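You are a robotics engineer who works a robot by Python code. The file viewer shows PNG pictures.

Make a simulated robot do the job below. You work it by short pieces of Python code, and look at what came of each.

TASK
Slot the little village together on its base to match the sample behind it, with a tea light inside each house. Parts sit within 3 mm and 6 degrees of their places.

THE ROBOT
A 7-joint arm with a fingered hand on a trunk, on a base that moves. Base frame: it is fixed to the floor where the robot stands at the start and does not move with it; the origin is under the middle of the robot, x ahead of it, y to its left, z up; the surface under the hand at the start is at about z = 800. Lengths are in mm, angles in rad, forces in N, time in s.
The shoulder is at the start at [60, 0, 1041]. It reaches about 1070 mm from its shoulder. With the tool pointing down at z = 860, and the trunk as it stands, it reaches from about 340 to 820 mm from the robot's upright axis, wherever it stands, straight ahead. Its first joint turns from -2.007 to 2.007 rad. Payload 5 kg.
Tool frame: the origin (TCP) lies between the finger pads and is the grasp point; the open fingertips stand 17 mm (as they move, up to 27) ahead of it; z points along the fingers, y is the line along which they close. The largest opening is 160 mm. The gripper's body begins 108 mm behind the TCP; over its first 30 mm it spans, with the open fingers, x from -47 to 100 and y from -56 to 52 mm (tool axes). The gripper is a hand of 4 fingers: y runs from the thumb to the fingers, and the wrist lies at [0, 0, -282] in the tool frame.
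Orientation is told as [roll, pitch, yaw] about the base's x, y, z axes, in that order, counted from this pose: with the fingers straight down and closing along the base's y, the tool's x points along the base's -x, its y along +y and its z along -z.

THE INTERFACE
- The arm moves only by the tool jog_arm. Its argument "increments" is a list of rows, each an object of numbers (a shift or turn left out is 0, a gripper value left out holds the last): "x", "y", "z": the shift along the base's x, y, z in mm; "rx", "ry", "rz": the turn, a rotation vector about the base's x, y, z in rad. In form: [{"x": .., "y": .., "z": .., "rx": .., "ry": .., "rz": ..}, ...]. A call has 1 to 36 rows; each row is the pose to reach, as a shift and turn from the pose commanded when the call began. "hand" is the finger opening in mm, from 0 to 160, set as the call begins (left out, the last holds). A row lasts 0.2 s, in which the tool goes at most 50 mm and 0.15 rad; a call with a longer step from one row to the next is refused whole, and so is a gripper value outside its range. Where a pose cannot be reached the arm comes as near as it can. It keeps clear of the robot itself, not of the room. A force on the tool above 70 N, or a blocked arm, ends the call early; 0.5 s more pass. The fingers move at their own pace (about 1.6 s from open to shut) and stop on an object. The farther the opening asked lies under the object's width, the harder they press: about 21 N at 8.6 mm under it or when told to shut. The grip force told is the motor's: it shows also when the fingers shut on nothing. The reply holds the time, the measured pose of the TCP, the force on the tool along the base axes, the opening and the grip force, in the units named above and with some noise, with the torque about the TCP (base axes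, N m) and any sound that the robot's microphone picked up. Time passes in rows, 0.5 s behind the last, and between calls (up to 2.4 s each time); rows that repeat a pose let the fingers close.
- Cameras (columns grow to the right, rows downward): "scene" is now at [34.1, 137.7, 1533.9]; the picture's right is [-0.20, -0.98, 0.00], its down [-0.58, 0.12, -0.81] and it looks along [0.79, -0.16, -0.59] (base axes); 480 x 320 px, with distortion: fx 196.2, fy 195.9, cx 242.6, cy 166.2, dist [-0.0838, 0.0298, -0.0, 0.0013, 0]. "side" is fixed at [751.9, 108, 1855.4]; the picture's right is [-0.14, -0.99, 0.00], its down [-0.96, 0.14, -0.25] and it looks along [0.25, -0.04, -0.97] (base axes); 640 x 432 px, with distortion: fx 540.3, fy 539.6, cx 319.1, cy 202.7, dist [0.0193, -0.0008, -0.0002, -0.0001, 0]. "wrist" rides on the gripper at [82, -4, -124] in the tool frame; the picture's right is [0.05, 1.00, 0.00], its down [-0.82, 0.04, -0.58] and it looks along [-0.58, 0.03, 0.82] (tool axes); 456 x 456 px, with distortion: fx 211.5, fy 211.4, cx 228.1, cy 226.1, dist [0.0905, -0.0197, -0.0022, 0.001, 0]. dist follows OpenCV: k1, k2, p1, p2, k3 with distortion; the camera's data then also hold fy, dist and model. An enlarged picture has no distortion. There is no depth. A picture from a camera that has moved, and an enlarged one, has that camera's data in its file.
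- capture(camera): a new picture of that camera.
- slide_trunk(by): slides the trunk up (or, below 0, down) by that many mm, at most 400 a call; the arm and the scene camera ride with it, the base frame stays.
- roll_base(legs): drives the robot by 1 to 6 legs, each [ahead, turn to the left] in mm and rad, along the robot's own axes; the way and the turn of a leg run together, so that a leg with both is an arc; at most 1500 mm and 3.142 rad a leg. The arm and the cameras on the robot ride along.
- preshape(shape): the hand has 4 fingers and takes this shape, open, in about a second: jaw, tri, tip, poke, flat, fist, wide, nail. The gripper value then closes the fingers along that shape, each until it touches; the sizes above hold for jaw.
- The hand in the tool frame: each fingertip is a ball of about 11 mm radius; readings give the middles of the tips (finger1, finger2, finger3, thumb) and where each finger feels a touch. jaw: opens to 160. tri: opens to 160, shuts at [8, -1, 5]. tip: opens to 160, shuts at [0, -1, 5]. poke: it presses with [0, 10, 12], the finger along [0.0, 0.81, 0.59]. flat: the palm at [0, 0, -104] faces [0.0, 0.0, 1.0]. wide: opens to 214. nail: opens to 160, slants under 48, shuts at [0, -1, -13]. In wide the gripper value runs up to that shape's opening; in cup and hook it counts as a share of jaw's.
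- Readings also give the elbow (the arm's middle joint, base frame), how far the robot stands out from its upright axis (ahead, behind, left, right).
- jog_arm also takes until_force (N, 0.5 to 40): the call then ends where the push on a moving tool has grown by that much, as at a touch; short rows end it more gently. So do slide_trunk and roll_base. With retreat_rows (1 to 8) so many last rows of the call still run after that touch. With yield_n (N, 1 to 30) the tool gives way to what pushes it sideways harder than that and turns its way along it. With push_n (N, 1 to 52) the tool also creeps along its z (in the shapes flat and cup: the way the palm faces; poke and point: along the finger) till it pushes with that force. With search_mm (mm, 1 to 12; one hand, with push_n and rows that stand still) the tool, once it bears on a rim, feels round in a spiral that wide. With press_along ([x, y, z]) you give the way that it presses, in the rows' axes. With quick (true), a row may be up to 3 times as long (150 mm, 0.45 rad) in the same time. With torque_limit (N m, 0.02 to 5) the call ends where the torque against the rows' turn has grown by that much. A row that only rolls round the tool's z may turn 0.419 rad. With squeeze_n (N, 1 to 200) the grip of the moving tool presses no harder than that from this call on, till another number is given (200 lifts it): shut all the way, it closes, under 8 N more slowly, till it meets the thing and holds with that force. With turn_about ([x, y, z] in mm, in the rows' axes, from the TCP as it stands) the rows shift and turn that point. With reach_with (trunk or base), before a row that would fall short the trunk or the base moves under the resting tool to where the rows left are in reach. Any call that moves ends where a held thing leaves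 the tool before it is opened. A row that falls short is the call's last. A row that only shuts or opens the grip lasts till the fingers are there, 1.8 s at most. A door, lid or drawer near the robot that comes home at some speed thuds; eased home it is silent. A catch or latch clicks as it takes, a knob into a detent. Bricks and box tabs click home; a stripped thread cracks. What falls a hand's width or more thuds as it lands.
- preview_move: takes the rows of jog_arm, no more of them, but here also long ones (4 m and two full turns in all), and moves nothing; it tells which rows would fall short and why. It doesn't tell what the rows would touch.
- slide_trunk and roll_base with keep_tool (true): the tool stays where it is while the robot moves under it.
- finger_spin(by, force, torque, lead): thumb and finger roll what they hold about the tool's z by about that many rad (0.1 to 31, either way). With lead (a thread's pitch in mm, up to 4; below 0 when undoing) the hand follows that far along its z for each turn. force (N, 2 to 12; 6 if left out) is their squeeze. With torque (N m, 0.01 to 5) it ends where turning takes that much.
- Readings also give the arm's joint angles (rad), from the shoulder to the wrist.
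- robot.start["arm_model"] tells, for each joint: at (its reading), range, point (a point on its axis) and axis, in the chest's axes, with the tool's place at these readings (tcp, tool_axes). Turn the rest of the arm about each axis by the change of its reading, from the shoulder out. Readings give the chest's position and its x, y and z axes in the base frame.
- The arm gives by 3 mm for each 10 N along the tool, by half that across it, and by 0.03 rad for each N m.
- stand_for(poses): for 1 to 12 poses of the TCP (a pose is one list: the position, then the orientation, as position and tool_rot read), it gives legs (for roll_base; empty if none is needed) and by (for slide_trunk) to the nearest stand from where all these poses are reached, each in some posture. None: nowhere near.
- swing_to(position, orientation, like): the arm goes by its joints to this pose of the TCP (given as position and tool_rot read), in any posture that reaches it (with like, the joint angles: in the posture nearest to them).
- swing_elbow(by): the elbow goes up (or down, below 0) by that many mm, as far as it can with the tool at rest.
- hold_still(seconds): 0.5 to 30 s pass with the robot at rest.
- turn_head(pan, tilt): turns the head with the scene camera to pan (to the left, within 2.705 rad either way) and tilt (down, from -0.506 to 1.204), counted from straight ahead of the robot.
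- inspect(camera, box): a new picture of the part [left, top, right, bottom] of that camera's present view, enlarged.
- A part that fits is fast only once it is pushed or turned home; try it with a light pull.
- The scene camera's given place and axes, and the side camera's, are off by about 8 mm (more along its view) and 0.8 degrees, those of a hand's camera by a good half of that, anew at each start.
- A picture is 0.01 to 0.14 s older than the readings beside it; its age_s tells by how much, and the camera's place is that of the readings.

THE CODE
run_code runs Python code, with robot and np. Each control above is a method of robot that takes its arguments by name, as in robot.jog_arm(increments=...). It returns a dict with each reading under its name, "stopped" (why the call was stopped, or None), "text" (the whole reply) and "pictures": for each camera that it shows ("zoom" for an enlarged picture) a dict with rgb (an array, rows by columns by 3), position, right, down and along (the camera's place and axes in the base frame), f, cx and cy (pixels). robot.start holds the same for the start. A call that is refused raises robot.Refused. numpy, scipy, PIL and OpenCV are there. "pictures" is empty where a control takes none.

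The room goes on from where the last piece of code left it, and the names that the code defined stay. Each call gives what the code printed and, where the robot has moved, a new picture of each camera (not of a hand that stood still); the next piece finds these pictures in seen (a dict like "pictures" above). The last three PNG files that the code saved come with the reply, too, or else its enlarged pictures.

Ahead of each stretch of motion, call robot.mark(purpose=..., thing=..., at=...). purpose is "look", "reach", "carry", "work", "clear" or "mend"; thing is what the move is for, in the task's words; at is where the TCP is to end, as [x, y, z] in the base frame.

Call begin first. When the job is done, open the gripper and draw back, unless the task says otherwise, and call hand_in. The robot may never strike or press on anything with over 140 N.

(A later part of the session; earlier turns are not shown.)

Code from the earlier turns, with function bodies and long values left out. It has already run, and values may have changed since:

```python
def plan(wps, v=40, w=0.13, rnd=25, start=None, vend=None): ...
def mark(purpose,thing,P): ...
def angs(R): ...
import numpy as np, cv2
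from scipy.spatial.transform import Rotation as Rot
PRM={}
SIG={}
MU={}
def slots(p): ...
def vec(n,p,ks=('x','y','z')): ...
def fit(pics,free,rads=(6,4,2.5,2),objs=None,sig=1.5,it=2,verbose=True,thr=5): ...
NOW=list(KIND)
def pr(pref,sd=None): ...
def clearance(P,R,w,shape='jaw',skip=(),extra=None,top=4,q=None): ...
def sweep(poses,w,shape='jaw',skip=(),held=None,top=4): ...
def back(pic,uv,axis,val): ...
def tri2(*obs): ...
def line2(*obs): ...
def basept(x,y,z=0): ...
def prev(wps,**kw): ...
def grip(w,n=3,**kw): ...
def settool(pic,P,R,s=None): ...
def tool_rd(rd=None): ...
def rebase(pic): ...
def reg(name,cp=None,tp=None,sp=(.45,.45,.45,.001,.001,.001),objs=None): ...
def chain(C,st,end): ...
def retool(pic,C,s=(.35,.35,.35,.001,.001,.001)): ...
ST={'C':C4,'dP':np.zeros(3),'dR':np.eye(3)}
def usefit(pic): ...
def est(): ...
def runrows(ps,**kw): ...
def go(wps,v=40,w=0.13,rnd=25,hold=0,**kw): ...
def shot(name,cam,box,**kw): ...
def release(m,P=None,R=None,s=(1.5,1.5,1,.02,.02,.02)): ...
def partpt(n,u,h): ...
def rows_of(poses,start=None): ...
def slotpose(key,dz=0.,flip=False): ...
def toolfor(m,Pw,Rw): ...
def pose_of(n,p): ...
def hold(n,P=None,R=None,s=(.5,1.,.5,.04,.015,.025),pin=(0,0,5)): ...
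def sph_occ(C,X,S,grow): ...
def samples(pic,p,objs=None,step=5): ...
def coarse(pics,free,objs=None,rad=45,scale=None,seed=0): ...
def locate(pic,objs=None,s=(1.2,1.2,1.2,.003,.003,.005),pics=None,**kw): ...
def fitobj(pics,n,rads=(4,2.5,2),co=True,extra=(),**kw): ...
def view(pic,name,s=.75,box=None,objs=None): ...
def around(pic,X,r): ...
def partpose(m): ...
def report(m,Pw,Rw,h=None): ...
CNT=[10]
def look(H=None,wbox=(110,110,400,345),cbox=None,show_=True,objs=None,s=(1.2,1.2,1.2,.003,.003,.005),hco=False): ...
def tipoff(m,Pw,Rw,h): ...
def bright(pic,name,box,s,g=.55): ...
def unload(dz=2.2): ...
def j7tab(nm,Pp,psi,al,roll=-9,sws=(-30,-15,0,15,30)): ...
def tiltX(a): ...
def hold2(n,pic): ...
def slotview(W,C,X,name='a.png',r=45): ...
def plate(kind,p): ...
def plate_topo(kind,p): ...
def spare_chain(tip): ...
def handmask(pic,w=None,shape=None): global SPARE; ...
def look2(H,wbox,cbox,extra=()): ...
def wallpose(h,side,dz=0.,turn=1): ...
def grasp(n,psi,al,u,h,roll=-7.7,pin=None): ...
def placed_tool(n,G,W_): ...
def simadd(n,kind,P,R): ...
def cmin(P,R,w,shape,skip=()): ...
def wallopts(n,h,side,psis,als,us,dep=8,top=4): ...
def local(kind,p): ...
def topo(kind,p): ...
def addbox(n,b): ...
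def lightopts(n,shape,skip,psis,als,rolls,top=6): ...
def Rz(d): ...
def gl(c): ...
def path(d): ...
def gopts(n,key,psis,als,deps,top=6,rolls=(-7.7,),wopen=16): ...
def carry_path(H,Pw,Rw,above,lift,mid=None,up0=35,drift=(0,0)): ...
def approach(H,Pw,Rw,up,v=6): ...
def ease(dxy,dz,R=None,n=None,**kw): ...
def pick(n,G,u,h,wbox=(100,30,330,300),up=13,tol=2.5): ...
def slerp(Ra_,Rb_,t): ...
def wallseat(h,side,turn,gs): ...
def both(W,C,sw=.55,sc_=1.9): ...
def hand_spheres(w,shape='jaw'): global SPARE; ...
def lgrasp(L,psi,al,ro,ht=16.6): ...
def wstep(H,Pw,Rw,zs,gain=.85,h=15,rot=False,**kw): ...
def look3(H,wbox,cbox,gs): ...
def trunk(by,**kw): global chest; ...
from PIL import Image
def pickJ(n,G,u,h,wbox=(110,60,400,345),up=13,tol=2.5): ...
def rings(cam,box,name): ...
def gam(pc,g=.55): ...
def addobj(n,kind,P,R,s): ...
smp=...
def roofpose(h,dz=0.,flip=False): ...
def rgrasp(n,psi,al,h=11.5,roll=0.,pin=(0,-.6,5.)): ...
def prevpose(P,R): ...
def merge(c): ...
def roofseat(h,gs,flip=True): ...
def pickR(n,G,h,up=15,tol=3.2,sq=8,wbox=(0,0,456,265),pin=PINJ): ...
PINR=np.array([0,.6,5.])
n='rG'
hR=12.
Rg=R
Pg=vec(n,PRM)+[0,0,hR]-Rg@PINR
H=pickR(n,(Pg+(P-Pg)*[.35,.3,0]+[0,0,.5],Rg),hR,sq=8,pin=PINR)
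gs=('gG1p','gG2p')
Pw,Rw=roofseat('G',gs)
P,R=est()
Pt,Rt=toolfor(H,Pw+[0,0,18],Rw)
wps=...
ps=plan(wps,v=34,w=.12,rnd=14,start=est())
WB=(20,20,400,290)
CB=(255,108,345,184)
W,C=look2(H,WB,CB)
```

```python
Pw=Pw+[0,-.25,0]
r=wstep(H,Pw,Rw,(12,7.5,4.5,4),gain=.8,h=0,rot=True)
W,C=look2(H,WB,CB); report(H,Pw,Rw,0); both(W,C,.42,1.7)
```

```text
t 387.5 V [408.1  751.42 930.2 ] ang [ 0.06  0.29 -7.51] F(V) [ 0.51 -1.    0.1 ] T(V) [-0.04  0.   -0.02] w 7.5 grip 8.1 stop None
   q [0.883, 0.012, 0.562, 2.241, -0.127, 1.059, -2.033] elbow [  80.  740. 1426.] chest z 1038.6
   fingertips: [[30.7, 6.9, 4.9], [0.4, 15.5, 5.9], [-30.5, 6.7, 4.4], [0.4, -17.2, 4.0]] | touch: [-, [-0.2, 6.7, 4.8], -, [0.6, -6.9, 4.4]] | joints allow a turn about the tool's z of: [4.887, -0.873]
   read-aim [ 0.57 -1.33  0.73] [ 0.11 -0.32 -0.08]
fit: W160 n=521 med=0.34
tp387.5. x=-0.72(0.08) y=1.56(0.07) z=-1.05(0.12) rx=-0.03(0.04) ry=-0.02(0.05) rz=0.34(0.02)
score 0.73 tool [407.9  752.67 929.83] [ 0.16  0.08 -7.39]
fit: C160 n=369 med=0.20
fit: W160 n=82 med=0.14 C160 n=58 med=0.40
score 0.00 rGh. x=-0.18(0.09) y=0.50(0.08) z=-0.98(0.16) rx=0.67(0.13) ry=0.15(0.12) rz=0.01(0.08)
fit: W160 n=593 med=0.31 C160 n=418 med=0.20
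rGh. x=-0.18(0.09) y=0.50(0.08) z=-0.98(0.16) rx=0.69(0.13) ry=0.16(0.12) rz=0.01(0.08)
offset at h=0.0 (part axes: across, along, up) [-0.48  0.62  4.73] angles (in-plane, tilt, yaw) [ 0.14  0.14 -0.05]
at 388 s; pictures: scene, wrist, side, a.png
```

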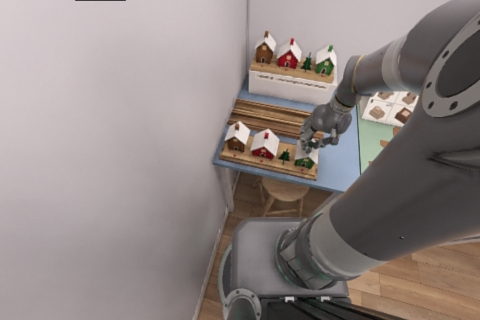

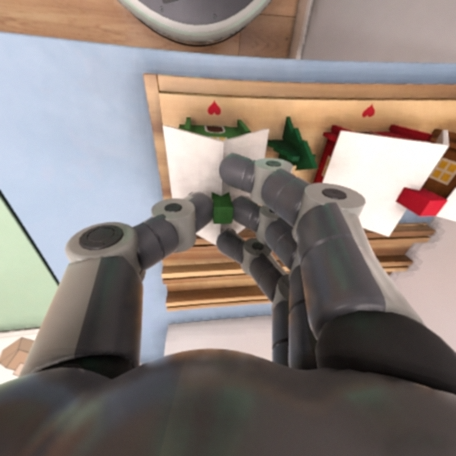

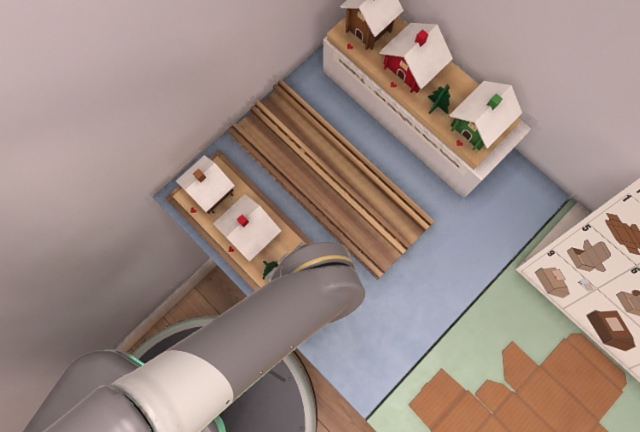

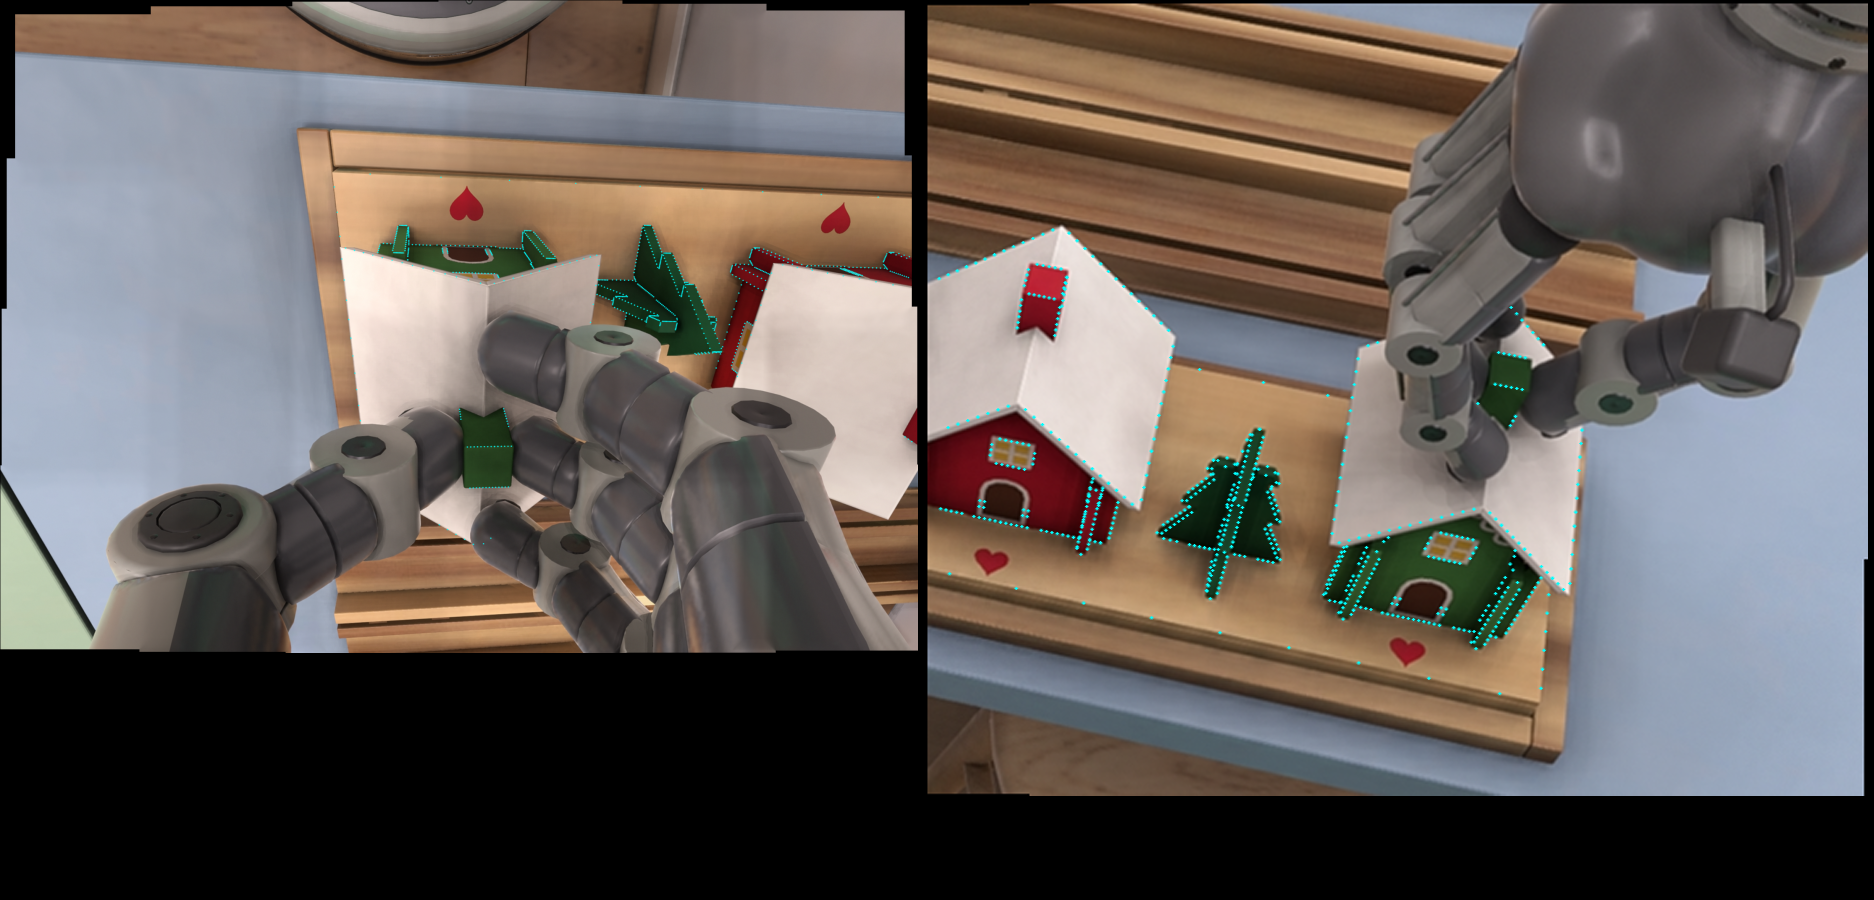

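```python
r=wstep(H,Pw,Rw,(2,.7,-.3),gain=.7,h=0,until_force=2.5)
W,C=look2(H,WB,CB); report(H,Pw,Rw,0); both(W,C,.42,1.7)
```

```text
t 389.2 V [407.37 752.96 925.2 ] ang [ 0.06  0.29 -7.51] F(V) [-0.2  0.4  1.4] T(V) [0.02 0.02 0.02] w 7.4 grip 8.0 stop stopped in row 4: the force on the tool changed by as much as was asked; the commanded pose now lies on the row's line, as far along as the tool got
   q [0.881, 0.019, 0.56, 2.248, -0.126, 1.044, -2.026] elbow [  80.  740. 1425.] chest z 1038.6
   fingertips: [[30.7, 6.9, 4.9], [0.4, 15.5, 5.9], [-30.5, 6.7, 4.4], [0.4, -17.2, 4.0]] | touch: [-, [-0.1, 7.7, 4.6], -, [0.4, -5.9, 4.3]] | joints allow a turn about the tool's z of: [4.887, -0.873] | stopped in row 4: the force on the tool changed by as much as was asked; the commanded pose now lies on the row's line, as far along as the tool got
   CMD reset to reading
   read-aim [-0.09 -0.51  0.19] [ 0.09 -0.07 -0.13]
fit: W161 n=506 med=0.33
tp389.2. x=-0.72(0.08) y=1.72(0.07) z=-0.95(0.11) rx=-0.09(0.04) ry=-0.02(0.04) rz=0.47(0.02)
score 0.74 tool [407.47 752.75 925.08] [ 0.16  0.16 -7.43]
fit: C161 n=361 med=0.20
fit: W161 n=84 med=0.14 C161 n=59 med=0.31
score 0.00 rGh. x=-0.14(0.08) y=0.68(0.09) z=-1.26(0.16) rx=0.54(0.12) ry=0.23(0.12) rz=-0.02(0.08)
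fit: W161 n=574 med=0.29 C161 n=413 med=0.21
rGh. x=-0.14(0.08) y=0.69(0.09) z=-1.26(0.16) rx=0.54(0.12) ry=0.24(0.12) rz=-0.02(0.08)
offset at h=0.0 (part axes: across, along, up) [-0.01  0.35  0.31] angles (in-plane, tilt, yaw) [-0.05  0.14 -0.01]
at 389 s; pictures: scene, wrist, side, a.png
```

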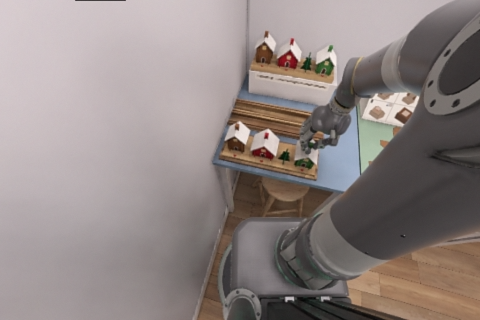

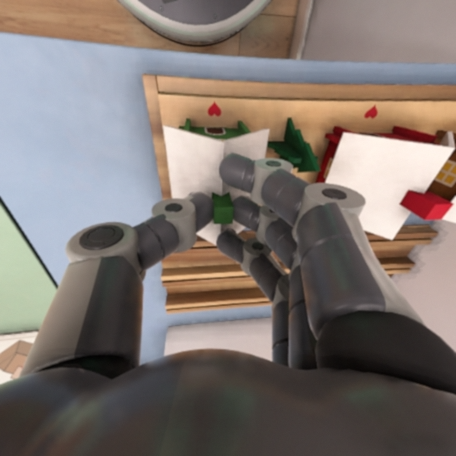

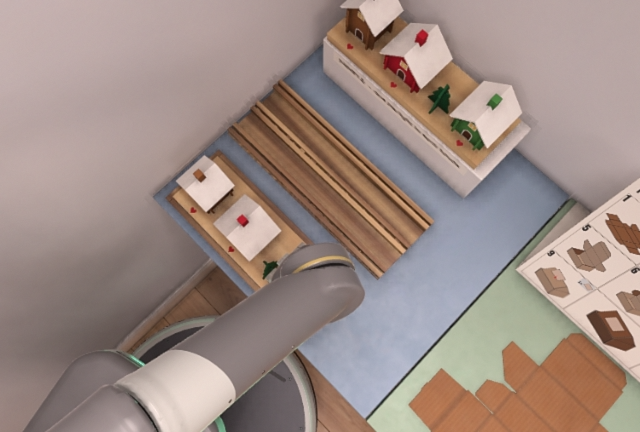

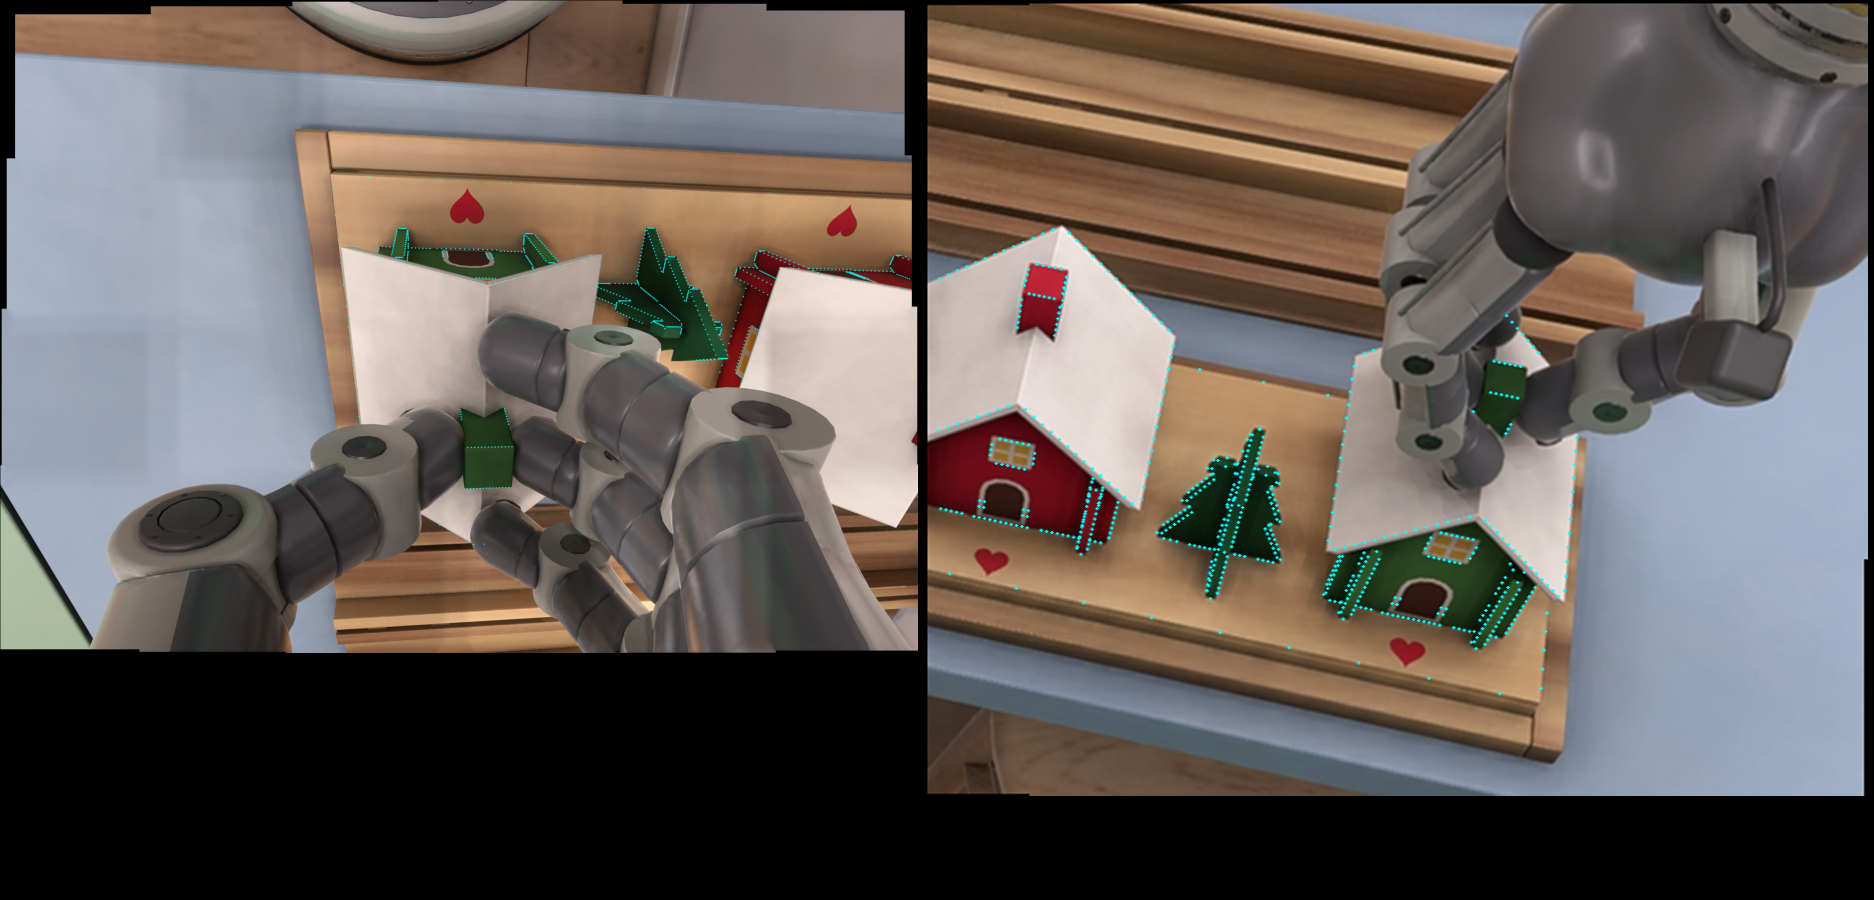

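```python
release(H,s=(1,1,1,.02,.02,.02)); P,R=est()
Pend=np.array([400,575,1030.])
mark('clear','green roof',Pend)
r=runrows([(P+[0,y_,z],R) for y_,z in((0,0),(0,.6),(0,3),(-.2,9),(-.6,20),(-1,32))],hand=30)
pcs=look(None,wbox=WB,cbox=CB,objs=[m for m in NOW if m!='rGp']); W,C=pcs
sd=fit(pcs,['rGp.',W['tp']+'.'],rads=(4,3,2,1.5)); usefit(W); pr(['rGp.'],sd); d_=vec('rGp',PRM)-Pw; print(d_)
assert np.abs(d_).max()<1.3
P,R=est(); wps=[(P+[0,-20,38],R),(Pend,R)]
print(sweep(plan(wps,v=40,w=.13,rnd=15,start=(P,R))[1:],100,'jaw',top=3))
r=go(wps,v=40,w=.13,rnd=15,hand=100)
```

```text
t 391.6 V [408.48 751.76 956.8 ] ang [ 0.06  0.34 -7.51] F(V) [ 0.66 -0.12  0.4 ] T(V) [ 0.01  0.03 -0.01] w 30.7 grip 0.0 stop None
   q [0.883, -0.038, 0.545, 2.204, -0.134, 1.155, -2.084] elbow [  63.  753. 1429.] chest z 1038.6
   fingertips: [[29.8, 24.4, 5.9], [0.0, 25.3, 6.5], [-29.3, 24.7, 5.7], [0.4, -27.6, 3.8]] | joints allow a turn about the tool's z of: [5.061, -0.873]
   read-aim [ 1.28 -0.07  0.19] [ 0.07 -0.17 -0.08]
fit: W162 n=529 med=0.32
tp391.6. x=-0.03(0.11) y=1.31(0.11) z=-0.42(0.12) rx=-0.15(0.05) ry=-0.04(0.05) rz=0.47(0.02)
score 0.71 tool [408.16 751.33 957.62] [ 0.16  0.18 -7.37]
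fit: C162 n=433 med=0.21
fit: W162 n=653 med=0.28 C162 n=427 med=0.21
rGp. x=407.54(0.09) y=754.65(0.08) z=909.19(0.17) rx=0.10(0.09) ry=0.02(0.11) rz=-179.85(0.07)
[ 0.16 -0.15  0.32]
[(63.1, 'rGp', 'f+0.2', 0), (86.9, 'gG1p', 'f+30.2', 0), (87.2, 'gG2p', 'f-30.2', 0)]
t 393.7 V [ 399.19  575.81 1031.1 ] ang [ 0.06  0.06 -7.62] F(V) [ 1.28 -0.45  0.1 ] T(V) [-0.05 -0.03 -0.01] w 97.1 grip 0.0 stop None
   q [1.033, 0.003, 0.272, 1.963, -0.304, 1.471, -2.557] elbow [  71.  725. 1427.] chest z 1038.6
   fingertips: [[30.4, 59.2, 7.6], [-0.3, 59.9, 5.6], [-29.8, 60.3, 6.6], [-0.3, -62.1, 4.3]] | joints allow a turn about the tool's z of: [5.411, -0.349]
   read-aim [-0.39  0.71  1.21] [ 0.17  0.09 -0.1 ]
at 394 s; pictures: scene, wrist, side, 3988_zoom.png, 3989_zoom.png, 3990_zoom.png
```

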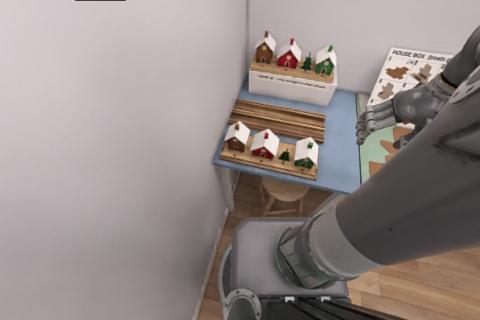

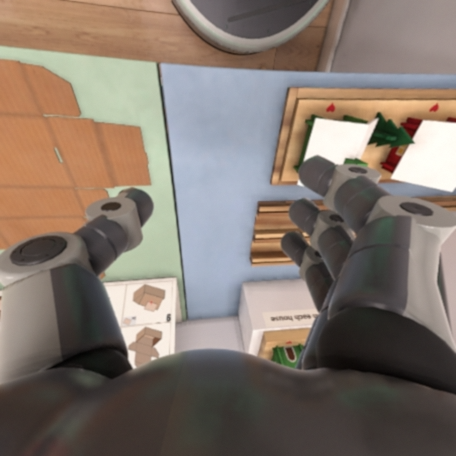

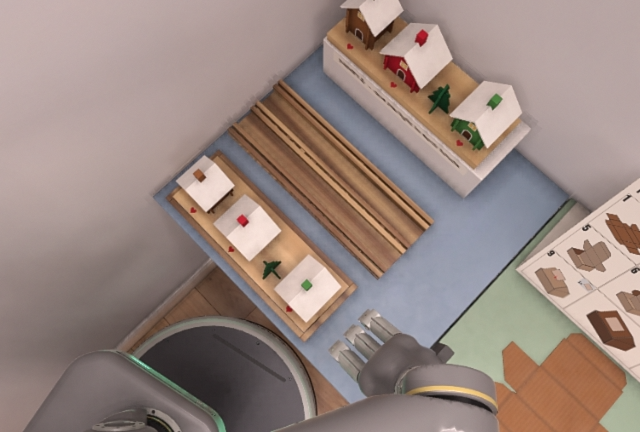

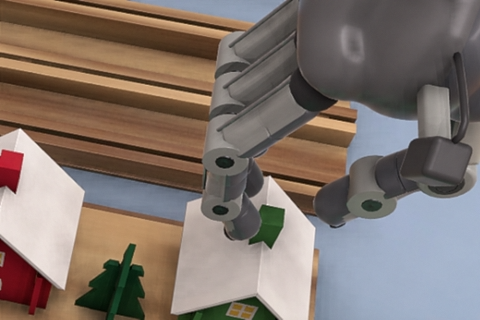

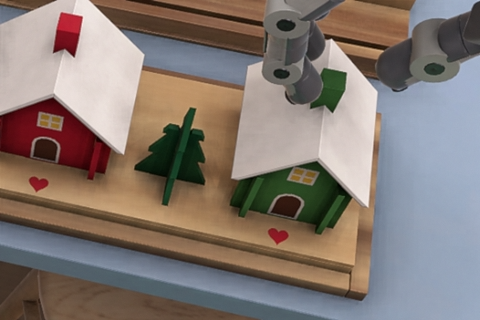

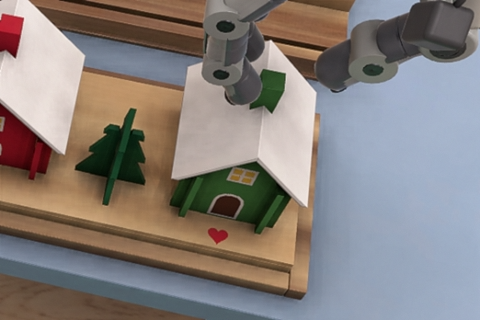

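```python
C=shot('C170','scene',[212,22,345,184]); S=shot('S170','side',[160,140,360,345])
parts=[m for m in NOW if m.endswith('p') and not m.startswith('l')]
fit([C],['scene.x','scene.y','scene.z'],rads=(2.5,2),objs=NOW)
for m in parts:
    for k_,s_ in zip(('x','y','z','rx','ry','rz'),(2,2,2,.02,.02,.02)): MU[m+'.'+k_]=PRM[m+'.'+k_]; SIG[m+'.'+k_]=s_
sd=fit([C,S],[m+'.' for m in parts],rads=(4,3,2,1.5))
Pb,Rb=pose_of('base',PRM); sl=slots(PRM); print(sl)
def nominal(m):
    h=m[1]
    if m[0]=='t': return slotpose('T')[0]
    if m[0]=='r': return roofpose(h,.35)[0]
    if m[0]=='w': return min([wallpose(h,s_)[0] for s_ in(1,-1)],key=lambda p:np.linalg.norm(p-vec(m,PRM)))
    return min([slotpose(k_)[0] for k_ in sl],key=lambda p:np.linalg.norm(p-vec(m,PRM)))
for m in parts:
    P_,R_=pose_of(m,PRM); e=Rot.from_matrix(Rb.T@R_).as_euler('xyz',degrees=True); e[2]=(e[2]+45)%90-45
    print(m,(P_-nominal(m)).round(1),e.round(1))
Image.fromarray(C['rgb']).resize((int(C['rgb'].shape[1]*1.2),int(C['rgb'].shape[0]*1.2)),Image.LANCZOS).save('a.png'); view(S,'b.png',.8)
S3=shot('S171','side',[318,0,535,190]); view(S3,'c.png',.7,objs=smp)
```

```text
fit: C170 n=757 med=0.23
fit: C170 n=741 med=0.14 S170 n=648 med=0.18
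{'Bf': (-25.153655544907814, 135.61149340702715), 'Bb': (25.11928737979116, 135.61149340702715), 'Rf': (-30.158294266345287, 25.09936891201881), 'Rb': (30.123926101228633, 25.09936891201881), 'Gf': (-34.17224615056556, -135.62462197315068), 'Gb': (34.13787798544892, -135.62462197315068), 'T': (-22.12090162694979, -59.29229410770462)}
gB2p [-0.1  0.4  0.2] [ 0.  -0.1  0.4]
gB1p [0.  0.2 0.4] [-0.  -0.4  0.3]
gR1p [ 0.  -0.3 -0.1] [ 0.   0.  -0.1]
gR2p [0.2 0.  0.2] [-0.   0.4 -0.2]
wR1p [ 0.5 -0.3  0. ] [-0.  -0.1 -0.1]
wR2p [ 0.5 -0.5  0.1] [ 0.2  0.1 -0.1]
gG2p [ 0.1 -0.5 -0.1] [ 0.   0.2 -0.5]
gG1p [ 0.2 -0.4  0.1] [-0.   0.3 -0.4]
wG2p [ 0.2 -0.2  0.1] [ 0.2 -0.1 -0.1]
wG1p [ 0.6 -0.1  0.1] [-0.2  0.3 -0. ]
tAp [ 0.1 -0.4 -0. ] [ 0.   0.  -0.4]
tBp [-0.  -0.7  0.3] [ 0.   0.1 -0.1]
wB1p [ 0.  -0.1 -0.1] [-0.   0.1 -0.2]
wB2p [0.1 0.1 0.2] [0.  0.2 0.2]
rBp [0.7 0.3 0.5] [-0.   0.1 -0. ]
rRp [-0.3 -0.1 -0. ] [ 0.1  0.  -0.1]
rGp [ 0.2 -0.4  0.2] [ 0.1  0.1 -0.1]
at 394 s; pictures: a.png, b.png, c.png
```

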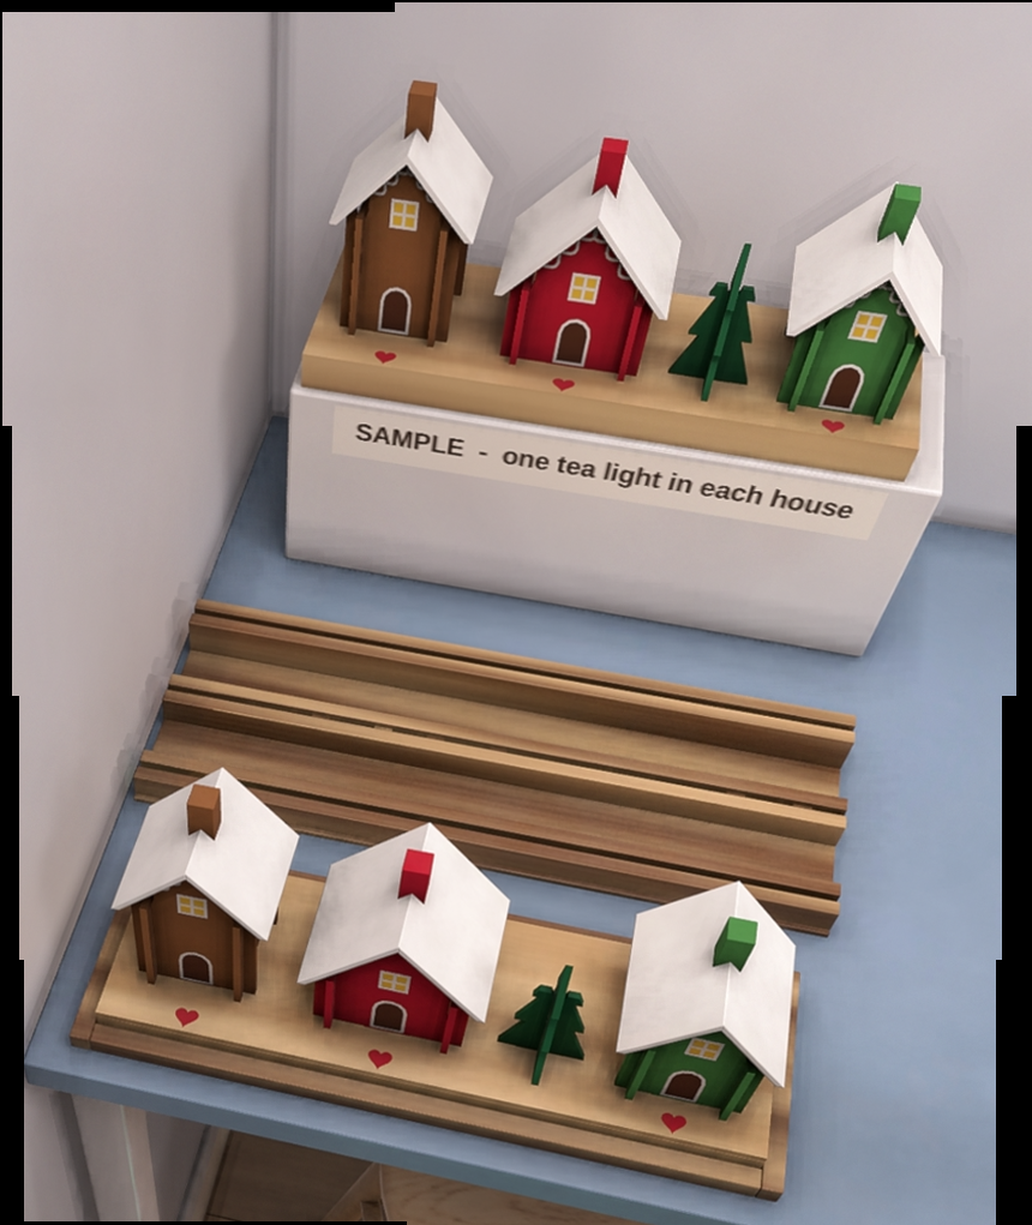

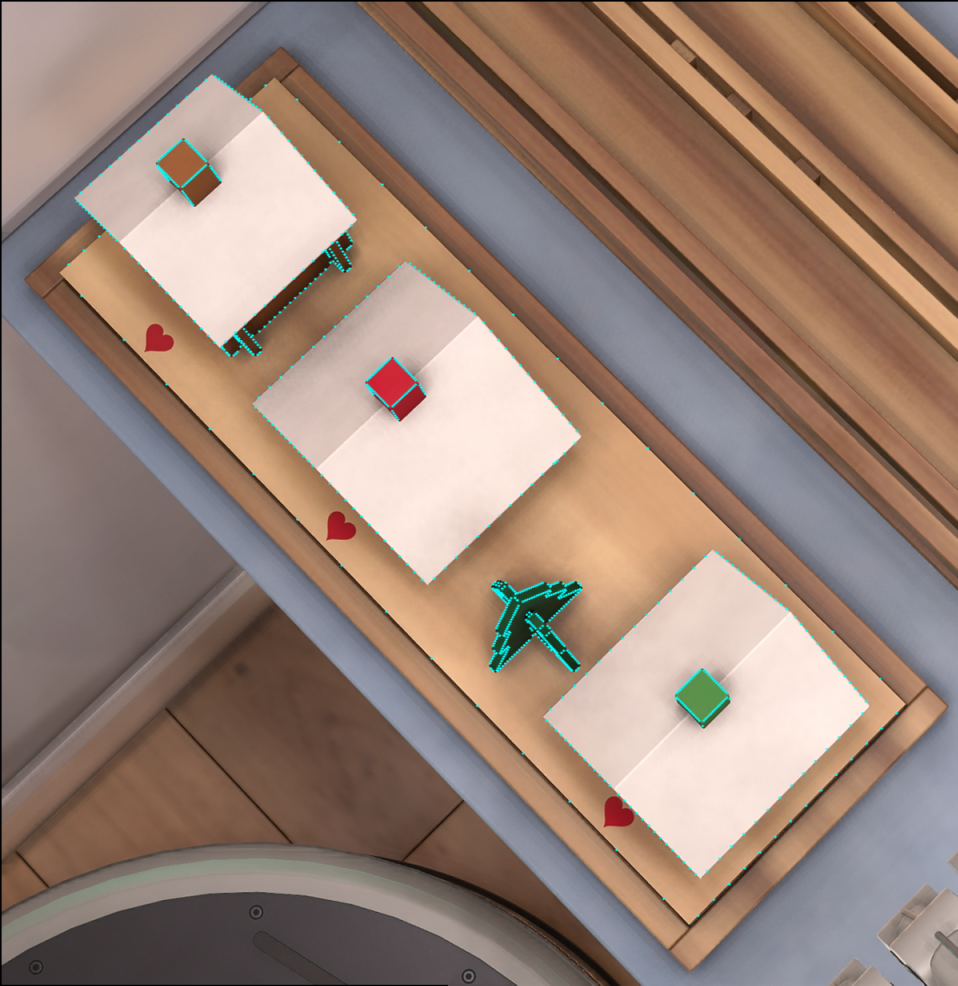

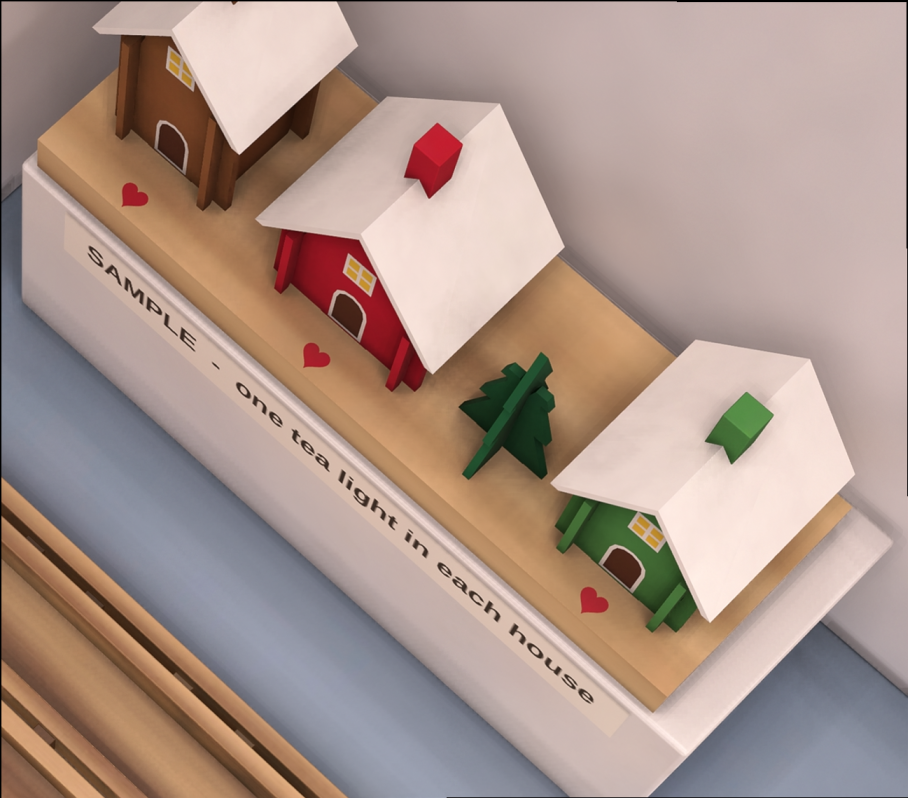

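Request:
hand_in()

```text
Handed in.
```

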